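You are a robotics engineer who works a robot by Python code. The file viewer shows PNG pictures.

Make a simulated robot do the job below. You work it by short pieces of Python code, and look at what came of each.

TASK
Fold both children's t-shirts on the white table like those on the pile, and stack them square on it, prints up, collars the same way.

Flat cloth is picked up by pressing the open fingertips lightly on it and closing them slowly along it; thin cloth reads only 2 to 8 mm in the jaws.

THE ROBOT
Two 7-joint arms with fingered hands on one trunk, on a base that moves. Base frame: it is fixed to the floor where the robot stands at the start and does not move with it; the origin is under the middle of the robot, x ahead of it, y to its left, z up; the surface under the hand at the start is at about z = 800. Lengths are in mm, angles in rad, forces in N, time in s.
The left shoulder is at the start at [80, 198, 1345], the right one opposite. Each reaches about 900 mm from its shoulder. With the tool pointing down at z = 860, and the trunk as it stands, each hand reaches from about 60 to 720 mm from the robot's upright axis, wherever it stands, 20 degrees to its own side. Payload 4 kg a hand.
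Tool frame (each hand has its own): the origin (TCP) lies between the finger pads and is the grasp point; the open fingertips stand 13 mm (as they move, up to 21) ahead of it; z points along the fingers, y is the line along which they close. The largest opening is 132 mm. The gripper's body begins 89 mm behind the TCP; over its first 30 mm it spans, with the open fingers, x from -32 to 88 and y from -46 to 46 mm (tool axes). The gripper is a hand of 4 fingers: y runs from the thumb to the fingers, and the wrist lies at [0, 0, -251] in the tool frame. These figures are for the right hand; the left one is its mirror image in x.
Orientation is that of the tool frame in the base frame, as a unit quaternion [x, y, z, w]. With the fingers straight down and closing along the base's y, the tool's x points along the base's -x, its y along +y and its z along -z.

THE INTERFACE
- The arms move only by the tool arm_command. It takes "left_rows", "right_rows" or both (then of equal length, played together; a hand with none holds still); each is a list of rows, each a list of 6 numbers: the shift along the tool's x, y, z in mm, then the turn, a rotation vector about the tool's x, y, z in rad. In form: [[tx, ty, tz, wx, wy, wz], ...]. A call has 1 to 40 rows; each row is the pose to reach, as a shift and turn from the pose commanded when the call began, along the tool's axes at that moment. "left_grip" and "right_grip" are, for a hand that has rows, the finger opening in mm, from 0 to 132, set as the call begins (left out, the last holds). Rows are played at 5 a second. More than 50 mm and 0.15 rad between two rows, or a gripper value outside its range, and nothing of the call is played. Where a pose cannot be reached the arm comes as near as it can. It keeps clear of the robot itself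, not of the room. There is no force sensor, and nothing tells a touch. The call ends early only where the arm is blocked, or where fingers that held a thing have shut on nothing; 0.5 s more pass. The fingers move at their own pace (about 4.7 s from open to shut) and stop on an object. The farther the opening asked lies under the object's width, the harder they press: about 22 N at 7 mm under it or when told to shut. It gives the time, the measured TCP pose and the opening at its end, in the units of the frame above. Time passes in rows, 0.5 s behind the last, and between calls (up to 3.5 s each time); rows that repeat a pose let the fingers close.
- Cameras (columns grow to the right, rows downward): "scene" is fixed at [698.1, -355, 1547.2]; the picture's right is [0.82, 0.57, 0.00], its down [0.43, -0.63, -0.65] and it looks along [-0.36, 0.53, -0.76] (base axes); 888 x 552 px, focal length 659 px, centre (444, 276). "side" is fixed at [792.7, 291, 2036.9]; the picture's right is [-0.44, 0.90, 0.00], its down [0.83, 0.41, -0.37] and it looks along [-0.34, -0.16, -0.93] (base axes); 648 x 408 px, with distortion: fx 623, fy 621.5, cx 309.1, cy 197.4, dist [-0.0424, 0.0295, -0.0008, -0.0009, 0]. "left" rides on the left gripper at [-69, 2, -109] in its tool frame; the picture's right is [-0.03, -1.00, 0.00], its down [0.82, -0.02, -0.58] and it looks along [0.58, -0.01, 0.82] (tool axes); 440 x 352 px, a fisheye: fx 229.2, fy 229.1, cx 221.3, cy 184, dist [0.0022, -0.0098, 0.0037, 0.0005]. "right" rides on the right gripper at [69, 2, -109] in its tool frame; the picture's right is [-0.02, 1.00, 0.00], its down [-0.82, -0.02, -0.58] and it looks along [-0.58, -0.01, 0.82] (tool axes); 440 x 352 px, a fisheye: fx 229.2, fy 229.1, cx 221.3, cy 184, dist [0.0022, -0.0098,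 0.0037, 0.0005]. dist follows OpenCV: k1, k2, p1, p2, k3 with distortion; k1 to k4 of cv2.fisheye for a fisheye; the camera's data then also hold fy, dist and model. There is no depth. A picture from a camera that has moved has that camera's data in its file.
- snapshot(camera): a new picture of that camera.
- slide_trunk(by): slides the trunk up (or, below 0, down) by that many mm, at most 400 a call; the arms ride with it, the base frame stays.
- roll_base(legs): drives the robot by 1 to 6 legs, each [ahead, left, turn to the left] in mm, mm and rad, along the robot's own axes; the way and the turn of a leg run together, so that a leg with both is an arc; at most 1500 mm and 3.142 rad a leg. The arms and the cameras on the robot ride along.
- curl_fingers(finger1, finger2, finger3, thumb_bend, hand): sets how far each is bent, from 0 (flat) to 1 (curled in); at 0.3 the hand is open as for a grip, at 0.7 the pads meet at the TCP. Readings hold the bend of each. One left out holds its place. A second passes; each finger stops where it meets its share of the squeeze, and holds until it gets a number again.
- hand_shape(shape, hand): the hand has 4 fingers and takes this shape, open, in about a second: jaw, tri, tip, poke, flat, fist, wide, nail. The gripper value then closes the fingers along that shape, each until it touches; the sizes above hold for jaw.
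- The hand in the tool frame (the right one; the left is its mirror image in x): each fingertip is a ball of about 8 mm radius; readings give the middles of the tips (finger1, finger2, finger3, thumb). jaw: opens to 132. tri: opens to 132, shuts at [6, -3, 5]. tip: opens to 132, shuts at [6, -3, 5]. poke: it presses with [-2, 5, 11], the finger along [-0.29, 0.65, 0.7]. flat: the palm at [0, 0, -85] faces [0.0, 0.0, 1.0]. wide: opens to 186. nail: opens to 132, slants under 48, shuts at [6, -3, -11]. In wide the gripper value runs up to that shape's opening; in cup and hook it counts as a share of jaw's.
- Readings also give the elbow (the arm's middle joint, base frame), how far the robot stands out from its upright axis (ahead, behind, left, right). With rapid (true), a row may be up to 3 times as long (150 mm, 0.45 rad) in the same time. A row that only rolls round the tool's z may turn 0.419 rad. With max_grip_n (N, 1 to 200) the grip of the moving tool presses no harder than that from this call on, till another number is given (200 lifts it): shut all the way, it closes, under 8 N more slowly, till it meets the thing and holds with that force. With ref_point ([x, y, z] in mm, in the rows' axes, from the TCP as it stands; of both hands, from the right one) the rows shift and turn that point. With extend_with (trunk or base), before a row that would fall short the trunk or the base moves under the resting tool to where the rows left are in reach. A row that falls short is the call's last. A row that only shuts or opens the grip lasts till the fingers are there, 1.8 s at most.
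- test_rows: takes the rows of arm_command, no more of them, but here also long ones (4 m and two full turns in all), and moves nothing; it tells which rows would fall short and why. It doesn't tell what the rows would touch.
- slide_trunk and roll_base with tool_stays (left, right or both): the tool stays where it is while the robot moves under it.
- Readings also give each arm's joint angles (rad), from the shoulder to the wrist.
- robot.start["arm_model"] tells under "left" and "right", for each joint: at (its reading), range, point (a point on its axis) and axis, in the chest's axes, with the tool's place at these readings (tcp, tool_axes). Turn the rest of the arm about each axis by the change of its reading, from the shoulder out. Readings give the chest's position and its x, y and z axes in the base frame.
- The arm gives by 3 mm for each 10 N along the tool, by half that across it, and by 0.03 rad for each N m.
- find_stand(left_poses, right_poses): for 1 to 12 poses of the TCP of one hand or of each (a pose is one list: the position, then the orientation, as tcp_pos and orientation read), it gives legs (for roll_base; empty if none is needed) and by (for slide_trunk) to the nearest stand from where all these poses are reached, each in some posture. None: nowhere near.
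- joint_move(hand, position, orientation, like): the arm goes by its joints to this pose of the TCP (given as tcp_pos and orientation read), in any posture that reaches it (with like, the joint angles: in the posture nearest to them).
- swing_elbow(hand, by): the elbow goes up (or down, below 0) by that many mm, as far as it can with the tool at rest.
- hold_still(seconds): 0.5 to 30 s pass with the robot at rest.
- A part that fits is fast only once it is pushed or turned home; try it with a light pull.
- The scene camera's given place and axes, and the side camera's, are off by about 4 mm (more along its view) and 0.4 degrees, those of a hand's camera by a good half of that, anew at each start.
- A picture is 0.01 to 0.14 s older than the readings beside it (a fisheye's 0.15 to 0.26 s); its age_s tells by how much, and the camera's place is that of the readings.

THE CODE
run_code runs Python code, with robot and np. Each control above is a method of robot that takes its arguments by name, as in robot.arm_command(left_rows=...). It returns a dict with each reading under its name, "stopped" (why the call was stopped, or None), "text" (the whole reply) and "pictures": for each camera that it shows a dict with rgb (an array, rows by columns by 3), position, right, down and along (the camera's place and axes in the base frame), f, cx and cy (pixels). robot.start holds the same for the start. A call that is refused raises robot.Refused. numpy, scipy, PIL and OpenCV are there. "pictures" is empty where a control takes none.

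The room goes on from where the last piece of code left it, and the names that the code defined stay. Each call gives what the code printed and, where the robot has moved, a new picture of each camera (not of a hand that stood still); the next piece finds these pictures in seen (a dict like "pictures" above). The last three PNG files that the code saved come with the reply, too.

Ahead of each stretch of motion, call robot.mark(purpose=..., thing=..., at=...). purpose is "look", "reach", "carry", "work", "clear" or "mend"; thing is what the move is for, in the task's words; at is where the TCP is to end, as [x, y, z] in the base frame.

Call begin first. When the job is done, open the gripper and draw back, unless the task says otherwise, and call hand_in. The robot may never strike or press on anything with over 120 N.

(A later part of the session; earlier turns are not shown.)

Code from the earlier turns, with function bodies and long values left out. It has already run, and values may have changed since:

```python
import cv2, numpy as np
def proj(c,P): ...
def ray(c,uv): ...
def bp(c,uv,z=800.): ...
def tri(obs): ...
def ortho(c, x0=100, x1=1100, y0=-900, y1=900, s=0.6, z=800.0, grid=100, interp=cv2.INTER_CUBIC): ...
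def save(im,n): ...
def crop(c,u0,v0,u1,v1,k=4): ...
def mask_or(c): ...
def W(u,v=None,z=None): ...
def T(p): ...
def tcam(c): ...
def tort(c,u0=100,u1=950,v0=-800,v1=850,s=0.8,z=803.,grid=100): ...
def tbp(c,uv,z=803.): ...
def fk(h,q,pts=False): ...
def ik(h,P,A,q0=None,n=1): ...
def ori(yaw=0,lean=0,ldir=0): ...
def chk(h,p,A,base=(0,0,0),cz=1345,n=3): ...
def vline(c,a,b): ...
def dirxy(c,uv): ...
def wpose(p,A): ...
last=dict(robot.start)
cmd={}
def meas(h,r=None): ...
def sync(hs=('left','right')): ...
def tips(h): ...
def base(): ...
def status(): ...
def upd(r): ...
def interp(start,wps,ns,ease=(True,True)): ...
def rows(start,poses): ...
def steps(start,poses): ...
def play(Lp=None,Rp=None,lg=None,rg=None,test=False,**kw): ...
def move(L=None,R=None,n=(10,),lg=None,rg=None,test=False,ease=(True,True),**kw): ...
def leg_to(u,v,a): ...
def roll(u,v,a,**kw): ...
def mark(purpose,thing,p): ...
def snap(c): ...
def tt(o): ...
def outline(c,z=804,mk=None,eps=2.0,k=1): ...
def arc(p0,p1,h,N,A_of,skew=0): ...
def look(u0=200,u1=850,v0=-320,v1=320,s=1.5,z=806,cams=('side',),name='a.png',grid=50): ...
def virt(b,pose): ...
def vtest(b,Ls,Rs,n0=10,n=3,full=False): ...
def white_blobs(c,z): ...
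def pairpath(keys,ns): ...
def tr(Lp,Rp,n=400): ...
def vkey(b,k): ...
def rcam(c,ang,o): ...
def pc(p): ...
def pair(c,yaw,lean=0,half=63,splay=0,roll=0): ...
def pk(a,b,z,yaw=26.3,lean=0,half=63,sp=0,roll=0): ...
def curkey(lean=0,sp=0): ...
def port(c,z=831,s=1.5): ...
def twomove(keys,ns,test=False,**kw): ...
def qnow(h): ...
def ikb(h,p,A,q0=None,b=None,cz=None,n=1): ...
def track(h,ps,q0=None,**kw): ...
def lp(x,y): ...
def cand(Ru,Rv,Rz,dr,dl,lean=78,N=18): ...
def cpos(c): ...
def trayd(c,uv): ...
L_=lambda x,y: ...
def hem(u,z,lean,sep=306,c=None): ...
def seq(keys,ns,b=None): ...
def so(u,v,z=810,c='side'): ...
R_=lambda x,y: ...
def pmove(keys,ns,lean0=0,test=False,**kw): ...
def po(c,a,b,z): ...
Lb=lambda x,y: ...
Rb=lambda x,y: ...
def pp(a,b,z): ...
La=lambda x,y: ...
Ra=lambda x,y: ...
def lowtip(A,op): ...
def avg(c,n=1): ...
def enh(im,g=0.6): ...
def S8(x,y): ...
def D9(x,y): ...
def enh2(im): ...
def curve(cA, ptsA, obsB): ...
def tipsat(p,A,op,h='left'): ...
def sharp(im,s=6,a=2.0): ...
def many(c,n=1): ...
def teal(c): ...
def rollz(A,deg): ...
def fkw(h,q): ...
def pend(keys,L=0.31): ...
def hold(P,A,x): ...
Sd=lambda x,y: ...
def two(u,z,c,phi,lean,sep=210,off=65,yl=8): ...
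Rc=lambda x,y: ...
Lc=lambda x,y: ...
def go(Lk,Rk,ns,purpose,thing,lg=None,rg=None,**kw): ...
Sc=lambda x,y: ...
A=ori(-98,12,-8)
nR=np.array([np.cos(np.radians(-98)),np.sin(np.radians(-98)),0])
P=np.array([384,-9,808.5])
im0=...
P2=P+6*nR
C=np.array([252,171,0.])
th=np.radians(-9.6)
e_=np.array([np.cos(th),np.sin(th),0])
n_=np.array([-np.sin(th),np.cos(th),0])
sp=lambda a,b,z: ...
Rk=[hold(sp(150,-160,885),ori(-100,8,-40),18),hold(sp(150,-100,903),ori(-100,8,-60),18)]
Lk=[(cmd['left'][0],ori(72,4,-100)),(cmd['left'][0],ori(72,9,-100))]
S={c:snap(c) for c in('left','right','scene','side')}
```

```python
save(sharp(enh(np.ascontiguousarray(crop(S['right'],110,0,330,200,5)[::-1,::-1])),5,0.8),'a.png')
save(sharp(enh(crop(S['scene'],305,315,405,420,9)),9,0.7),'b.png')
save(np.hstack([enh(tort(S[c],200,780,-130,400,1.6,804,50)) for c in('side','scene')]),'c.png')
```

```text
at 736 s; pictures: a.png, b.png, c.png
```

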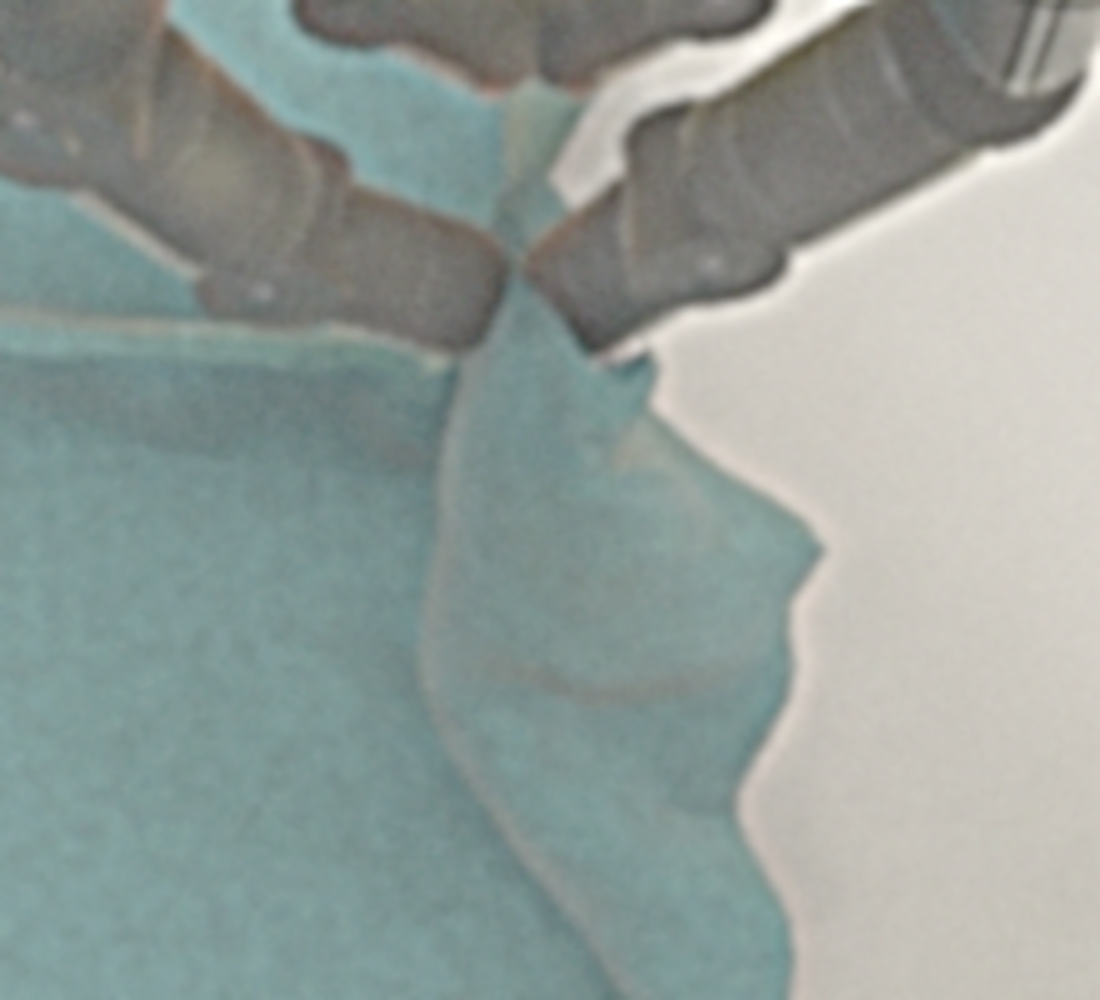

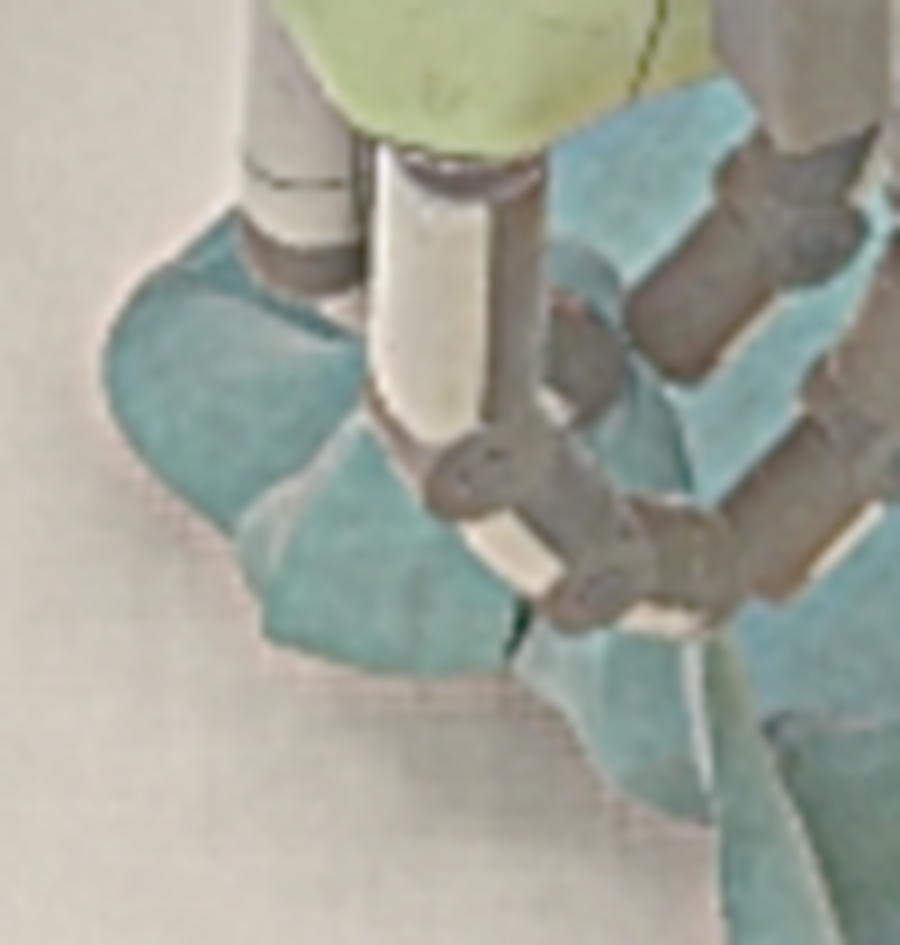

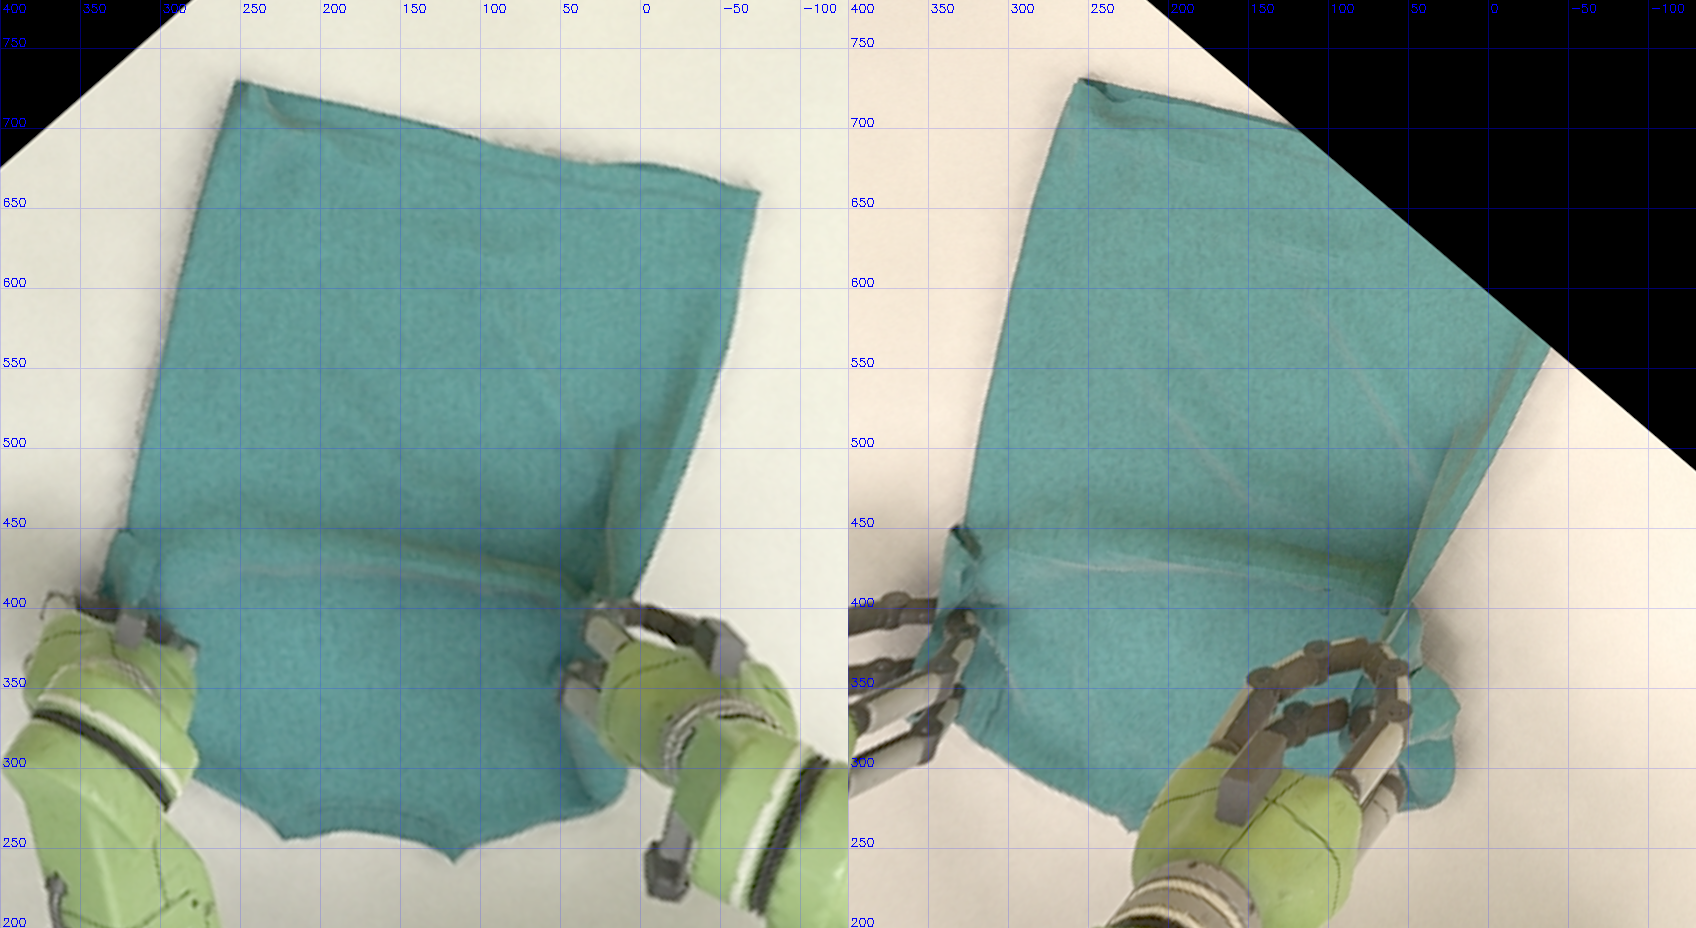

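```python
Rk=[hold(sp(150,-55,940),ori(-100,8,-60),18),hold(sp(150,5,905),ori(-100,10,-70),18),hold(sp(150,12,862),ori(-100,10,-70),18)]
go(None,Rk,(4,4,3),'work','teal t-shirt, fold its right side in')
S={c:snap(c) for c in('left','right','scene','side')}
save(enh(crop(S['scene'],280,250,560,552,3.5)),'a.png')
save(np.hstack([enh(tort(S[c],200,780,-130,400,1.6,806,50)) for c in('side','scene')]),'c.png')
```

```text
every row is in reach [4, 4, 3]
t 742.8 stopped None base [8.56630e+01 1.21831e+02 1.00000e-03] chest z 1406.1
left [382.4 335.  824.5] err [ 2.4  1.  -1.5] 0.005 grip 0.0 tipz [820.5 820.2 818.6 818. ] q [ 0.24 -0.36  0.06  1.98  2.54  2.15  0.28]
right [421.8 157.3 868.7] err [ 2.6  1.5 -0.8] 0.005 grip 0.0 tipz [860.  864.5 865.1 861.2] q [-0.85 -0.2   0.53  1.42  2.13  2.32  1.71]
at 743 s; pictures: scene, right, side, a.png, c.png
```

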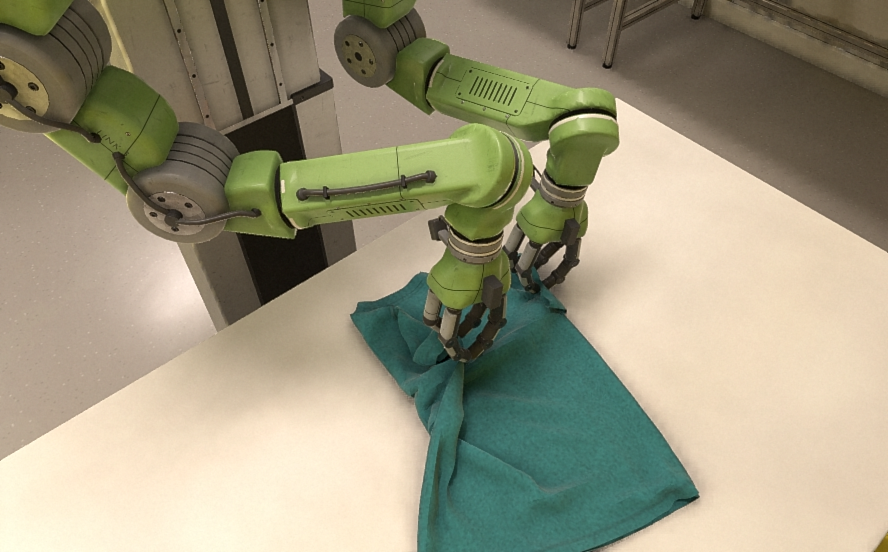

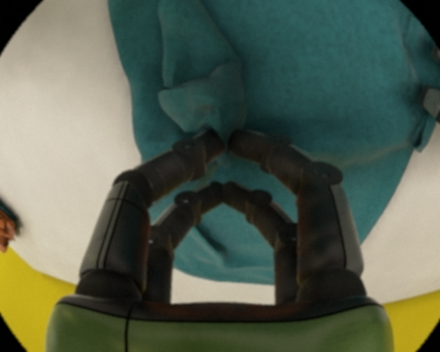

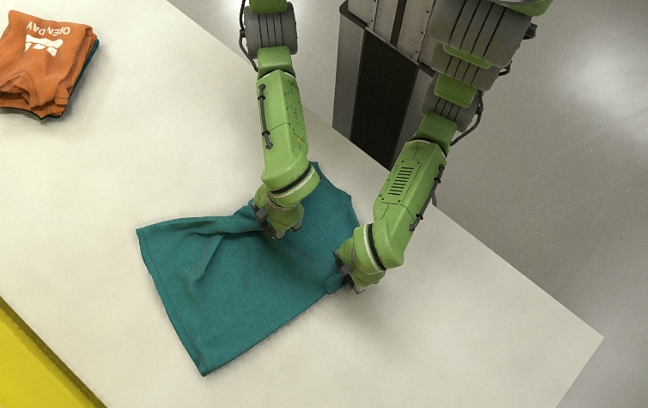

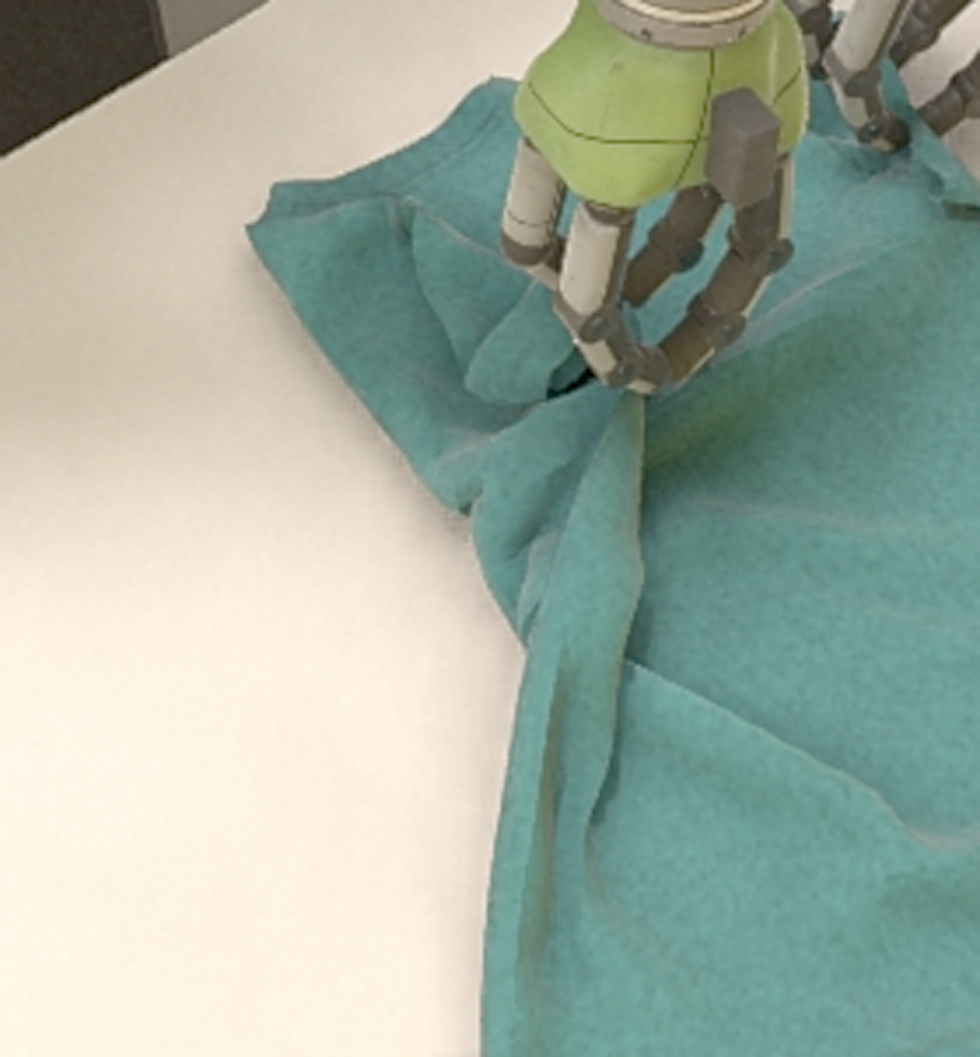

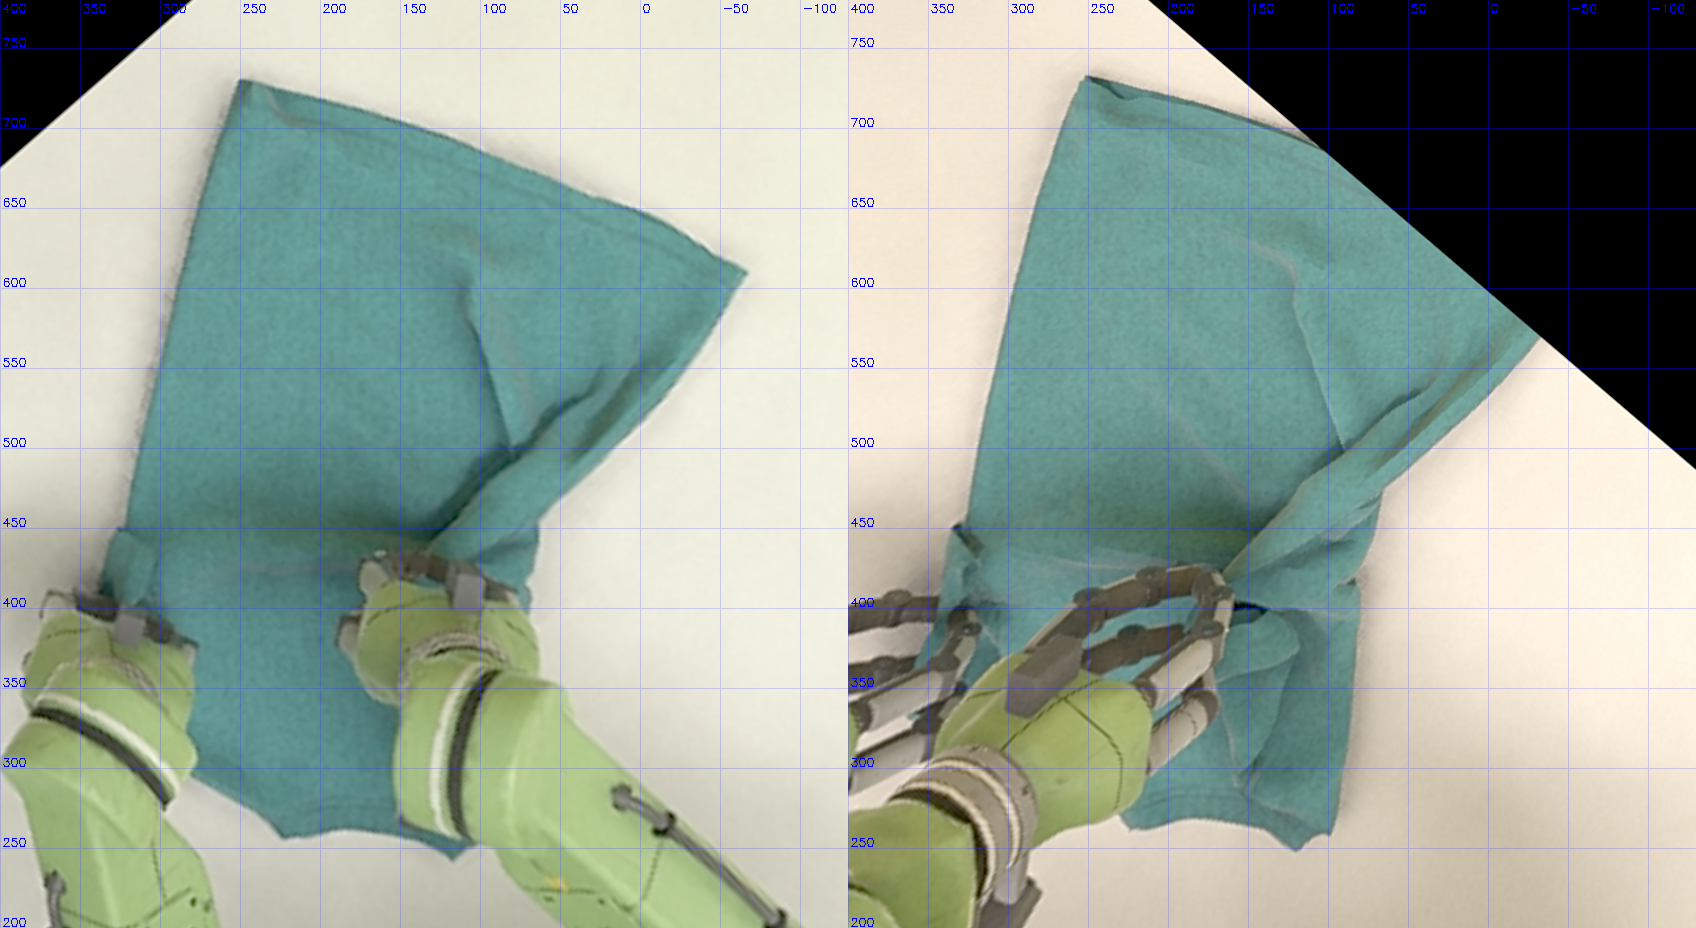

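```python
Rk=[hold(sp(152,-8,848),ori(-100,10,-70),18),hold(sp(154,-24,833),ori(-100,10,-70),18)]
go(None,Rk,(3,3),'work','teal t-shirt, fold its right side in')
def guide(im,u0,u1,v0,v1,s,bs=(-94,3,100),As=(0,454)):
    im=np.ascontiguousarray(im); px=lambda p:(int((v1-p[1])*s),int((u1-p[0])*s))
    for b in bs: cv2.line(im,px(sp(-20,b,0)),px(sp(480,b,0)),(255,0,0),1)
    for a in As: cv2.line(im,px(sp(a,-180,0)),px(sp(a,180,0)),(255,0,0),1)
    return im
def lk(cams=('side','scene'),z=808,box=(200,780,-130,400),s=1.6,name='c.png',**kw):
    global S
    S={c:snap(c) for c in('left','right','scene','side')}
    save(np.hstack([guide(enh(tort(S[c],*box,s,z,50)),*box,s,**kw) for c in cams]),name)
lk(); save(enh(crop(S['scene'],280,250,560,552,3.5)),'a.png')
```

```text
every row is in reach [3, 3]
t 744.4 stopped None base [8.56630e+01 1.21831e+02 1.00000e-03] chest z 1406.1
left [382.4 334.8 824.6] err [ 2.4  0.8 -1.4] 0.005 grip 0.0 tipz [820.6 820.3 818.7 818.1] q [ 0.24 -0.36  0.06  1.98  2.54  2.15  0.28]
right [419.3 120.4 839.1] err [ 2.2  0.8 -1.4] 0.005 grip 0.0 tipz [830.4 834.9 835.5 831.6] q [-0.78 -0.26  0.47  1.48  2.21  2.19  1.74]
at 745 s; pictures: scene, right, side, c.png, a.png
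```

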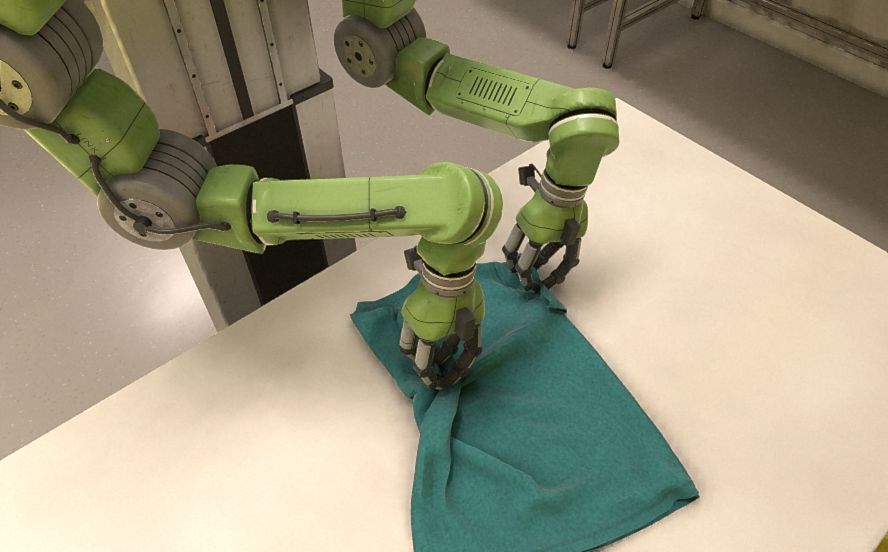

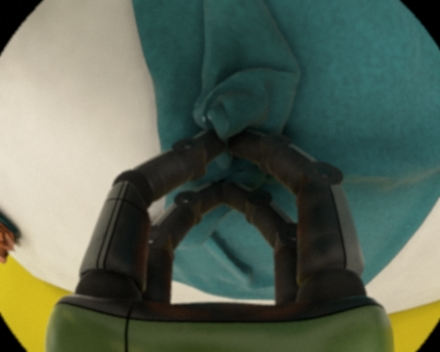

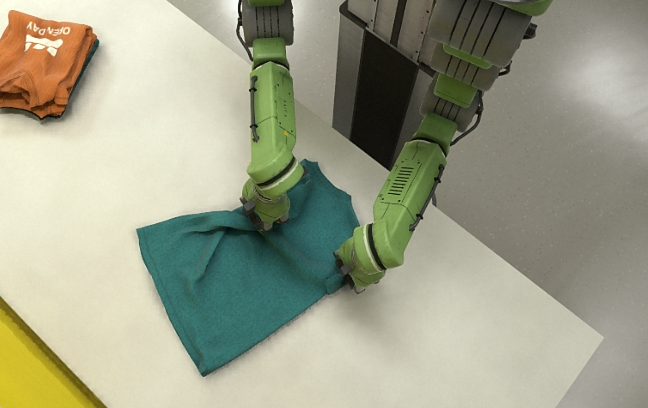

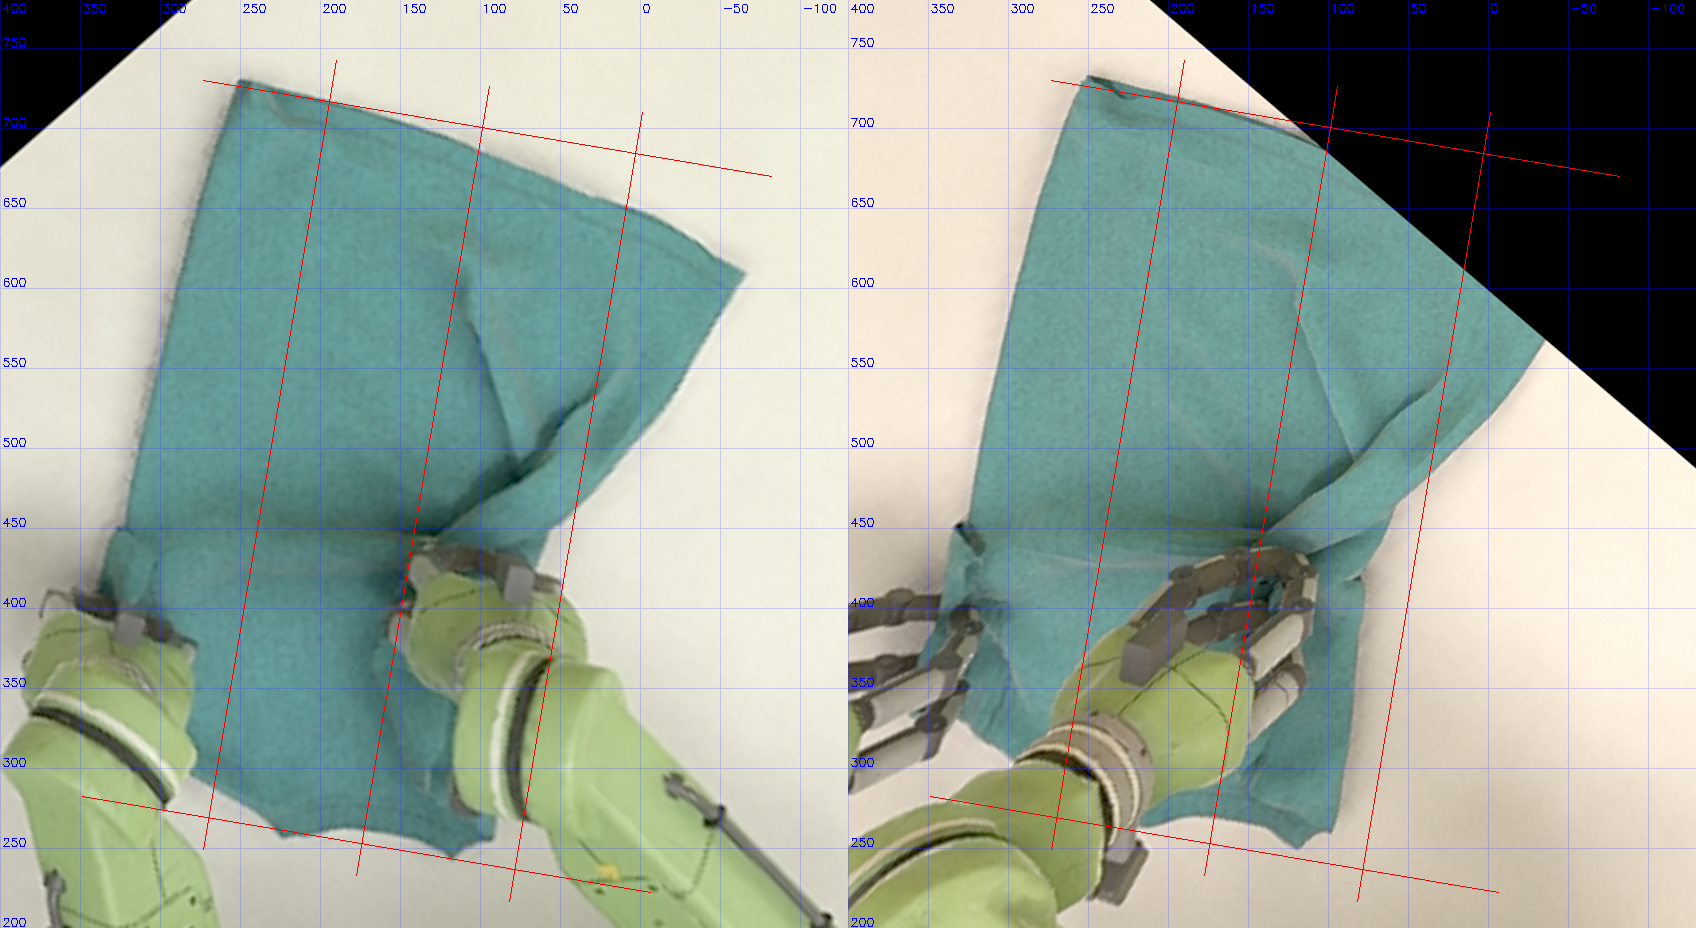

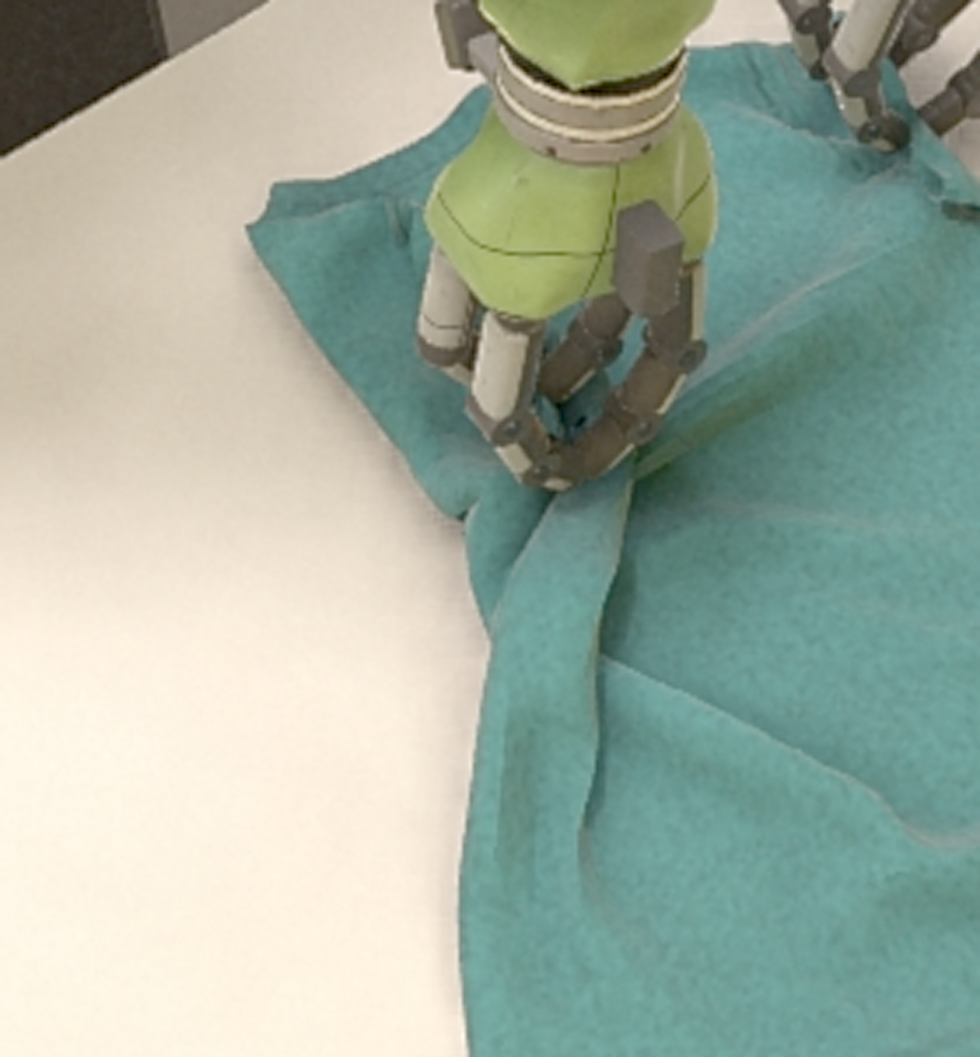

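```python
pr=cmd['right'][0]
go(None,[(pr+[0,4,3],None),(pr+[6,8,45],ori(-100,8,-60)),((520,30,905),ori(-108,4,-30)),((592,-42,880),ori(-118,2,-28))],(4,3,5,5),'reach','teal t-shirt, right hem corner',rg=28)
lk(); save(sharp(enh(crop(S['scene'],335,280,495,470,6)),6,0.6),'a.png'); save(sharp(enh(crop(S['side'],220,140,340,260,8)),8,0.6),'b.png')
```

```text
every row is in reach [4, 3, 5, 5]
t 753.6 stopped None base [8.56630e+01 1.21831e+02 1.00000e-03] chest z 1405.7
left [382.  334.7 825.1] err [ 2.   0.7 -0.9] 0.005 grip 0.0 tipz [821.1 820.8 819.2 818.6] q [ 0.24 -0.35  0.03  2.    2.53  2.16  0.28]
right [593.6 -41.3 879.3] err [ 1.6  0.7 -0.7] 0.003 grip 29.0 tipz [874.  875.  874.8 874.1] q [-0.09 -0.01  0.53  1.24  2.38  2.14  1.4 ]
at 754 s; pictures: scene, right, side, c.png, a.png, b.png
```

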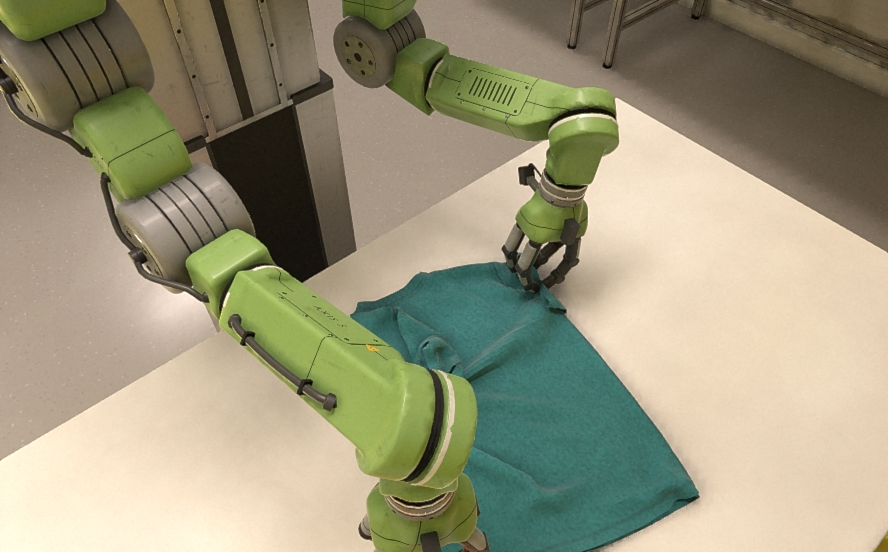

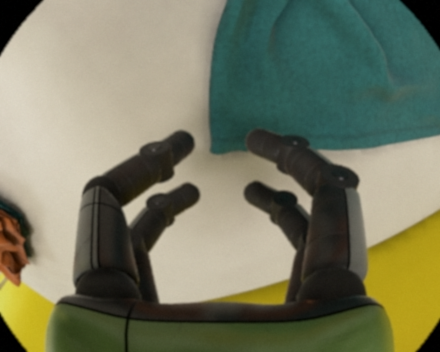

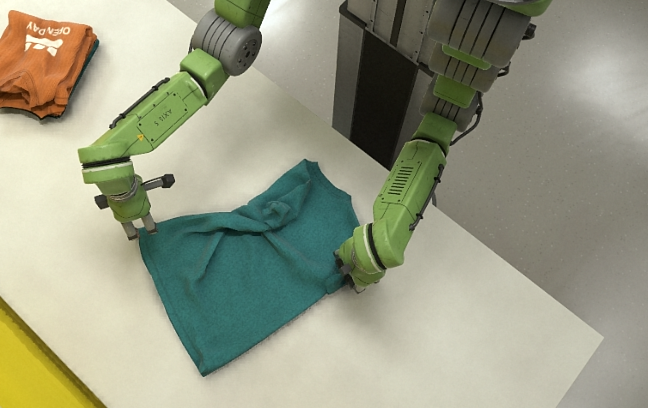

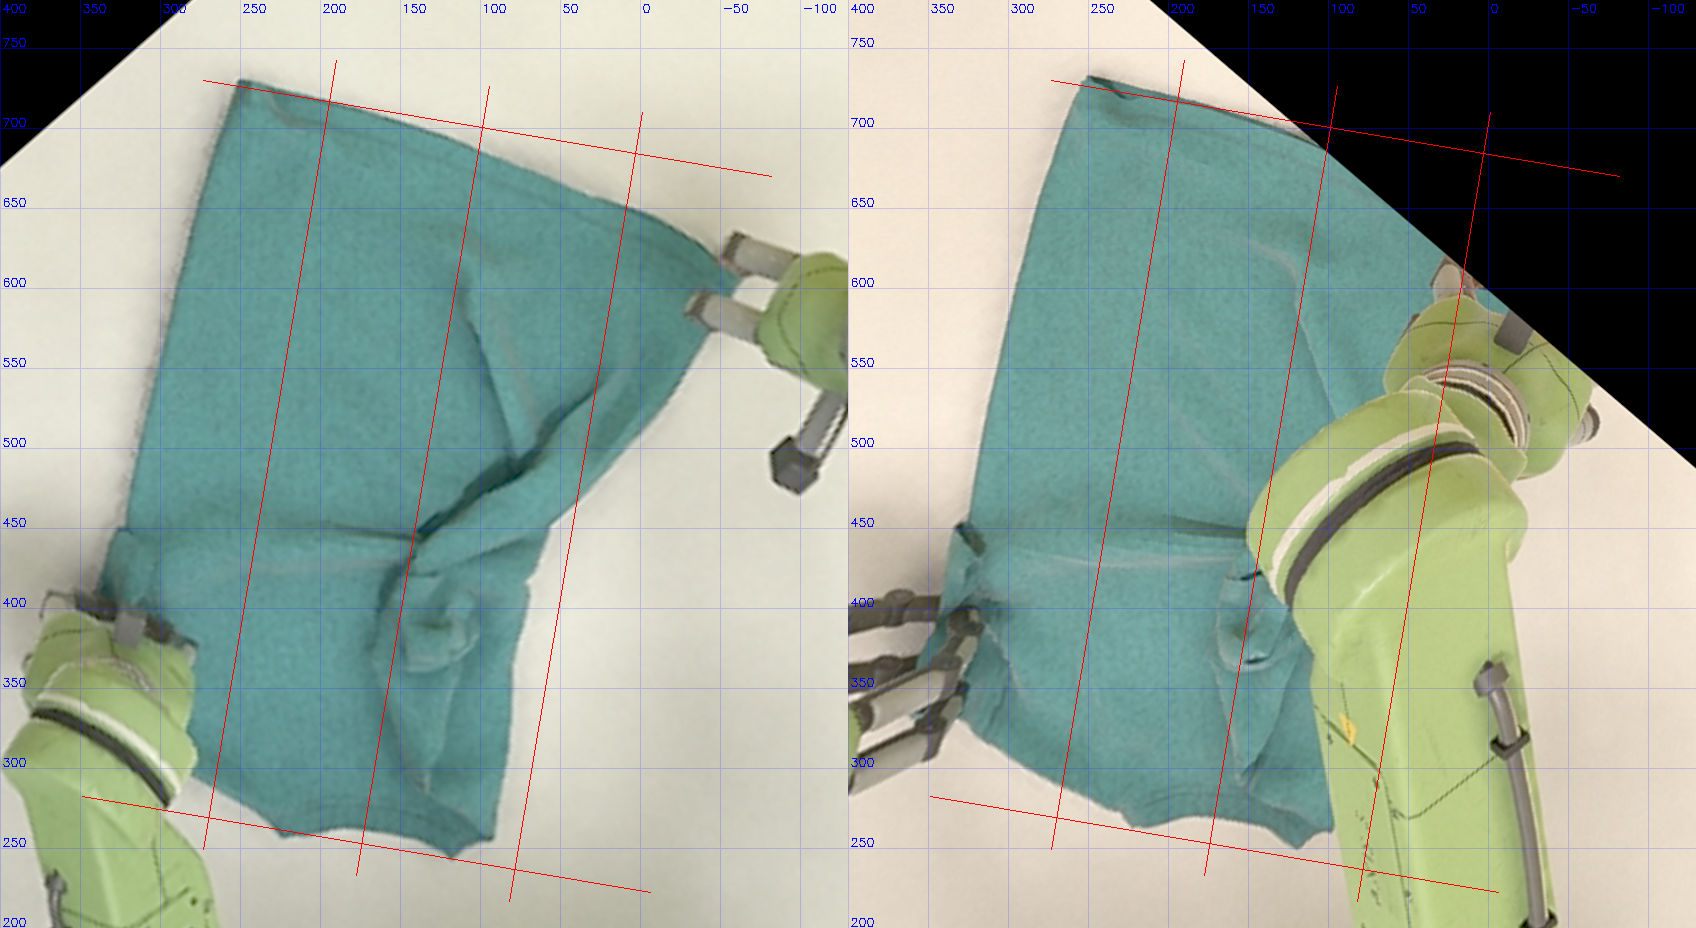

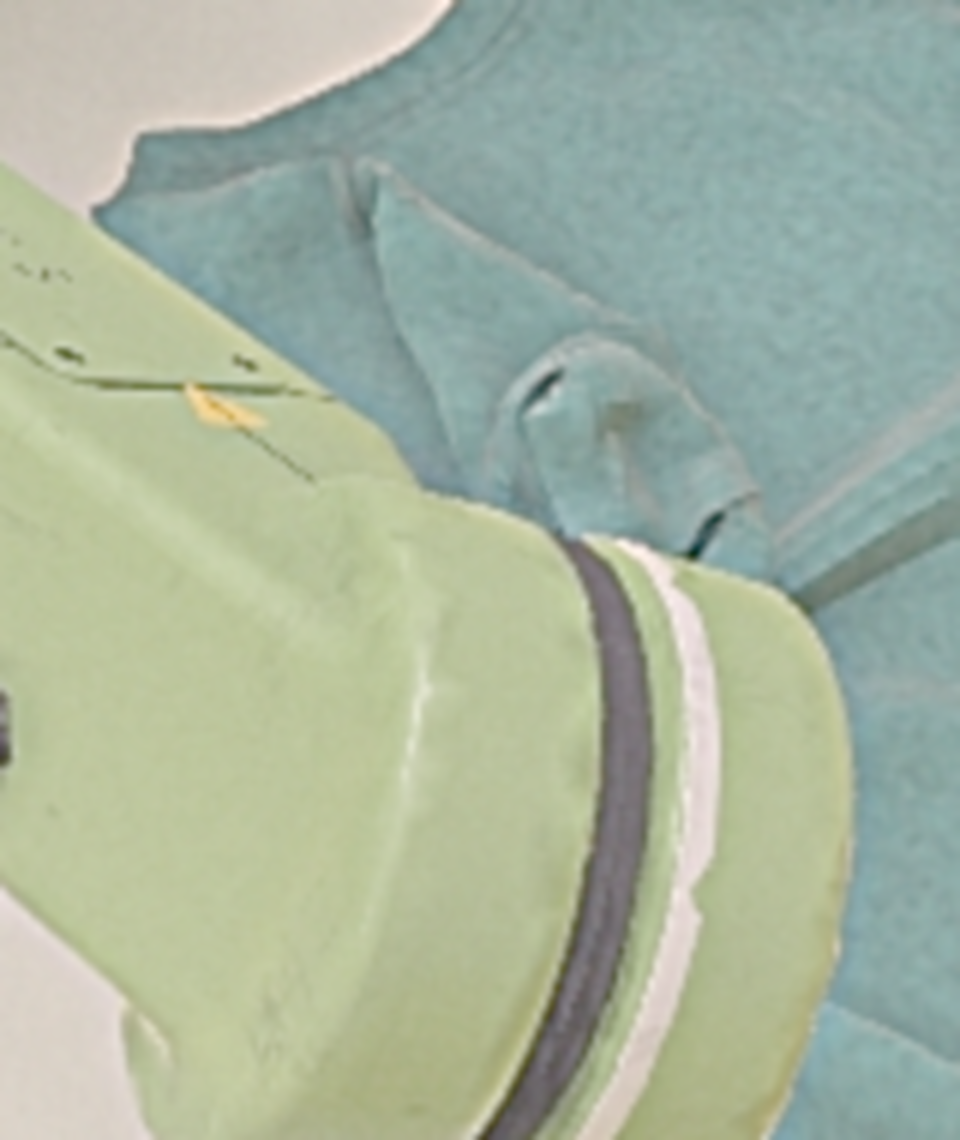

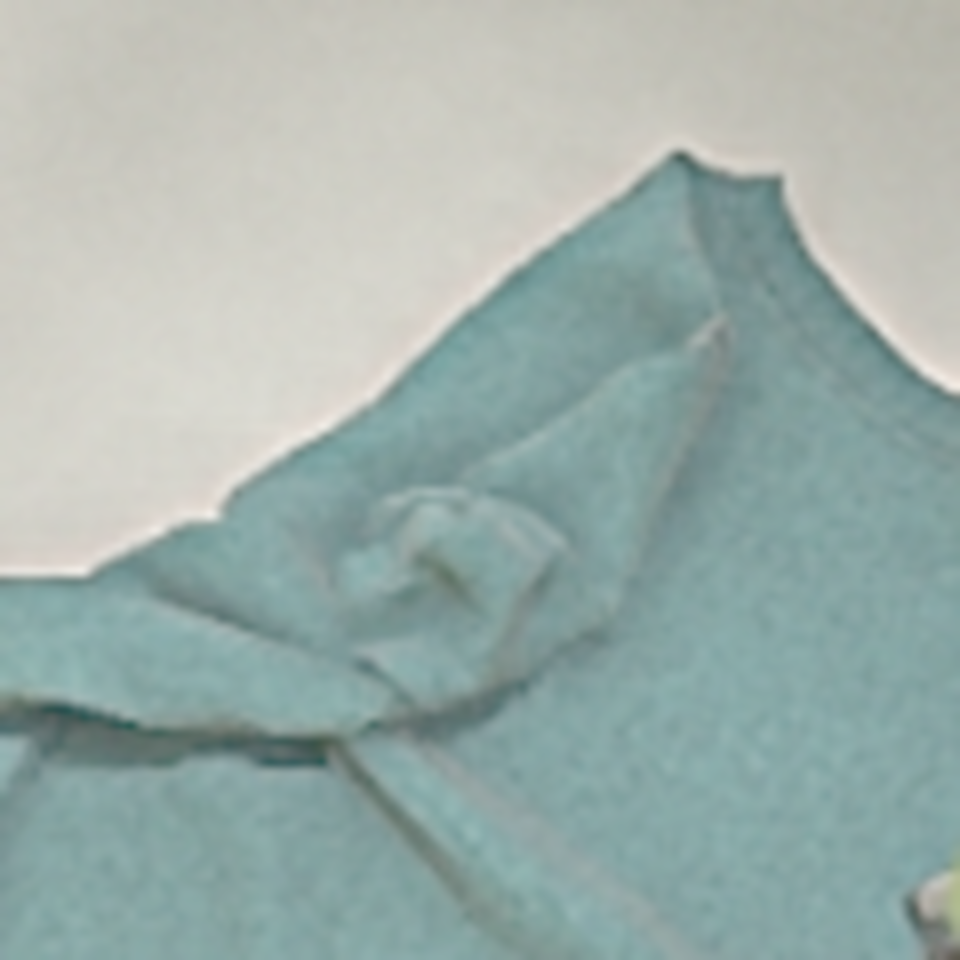

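```python
save(np.hstack([enh(tort(S['right'],540,700,-100,60,4,803,20)),enh(tort(S['side'],620,780,160,320,4,803,20)),enh(tort(S['scene'],620,780,160,320,4,803,20))]),'a.png')
```

```text
at 754 s; pictures: a.png
```

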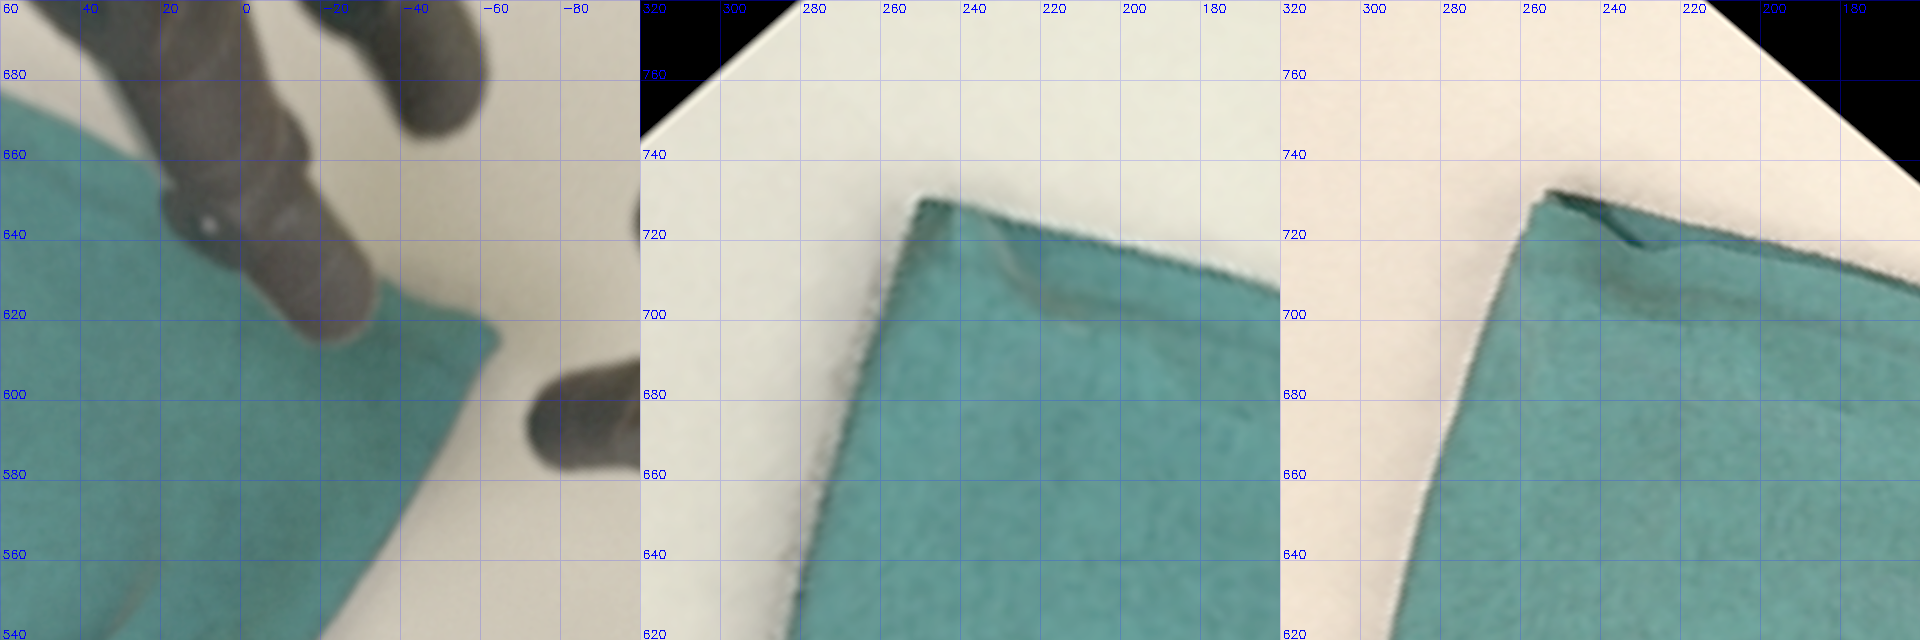

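```python
dv=lambda d:np.array([np.cos(np.radians(d)),np.sin(np.radians(d)),0])
GL=np.array([730,255,813.8])-28*dv(-16)-28*dv(74); GR=np.array([613,-61,813.5])-26*dv(-29)+27*dv(61)
AL=ori(-15,2,-15); AR=ori(-29,0,0); pl=cmd['left'][0]
Lk=[(pl+[0,2,1],None),(pl+[4,6,42],ori(66,5,-90)),((560,285,890),ori(25,3,-30)),(GL+[-6,2,40],ori(-10,3,-15)),(GL,AL)]
Rk=[(None,None),((595,-40,880),ori(-105,2,-28)),((598,-34,876),ori(-68,0,0)),(GR+[0,0,40],ori(-34)),(GR,AR)]
go(Lk,Rk,(4,3,6,6,5),'reach','teal t-shirt, both hem corners',lg=26,rg=26)
S={c:snap(c) for c in('left','right')}
save(enh(np.hstack([crop(S[c],70,20,370,300,3)[::-1,::-1] for c in('left','right')])),'a.png')
```

```text
every row is in reach [4, 3, 6, 6, 5]
t 759.6 stopped None base [8.56370e+01 1.21928e+02 1.00000e-03] chest z 1406.0
left [698.6 235.9 816.5] err [3.2 0.1 2.7] 0.004 grip 27.1 tipz [811.2 811.3 812.3 812.1] q [-0.15  0.73 -0.12  0.75  2.68  1.59 -0.59]
right [605.1 -23.7 815.4] err [1.7 1.1 1.9] 0.002 grip 27.1 tipz [810.  810.6 810.5 809.5] q [-0.12  0.1   0.47  0.96  2.56  1.84  0.04]
at 760 s; pictures: scene, right, left, side, a.png
```

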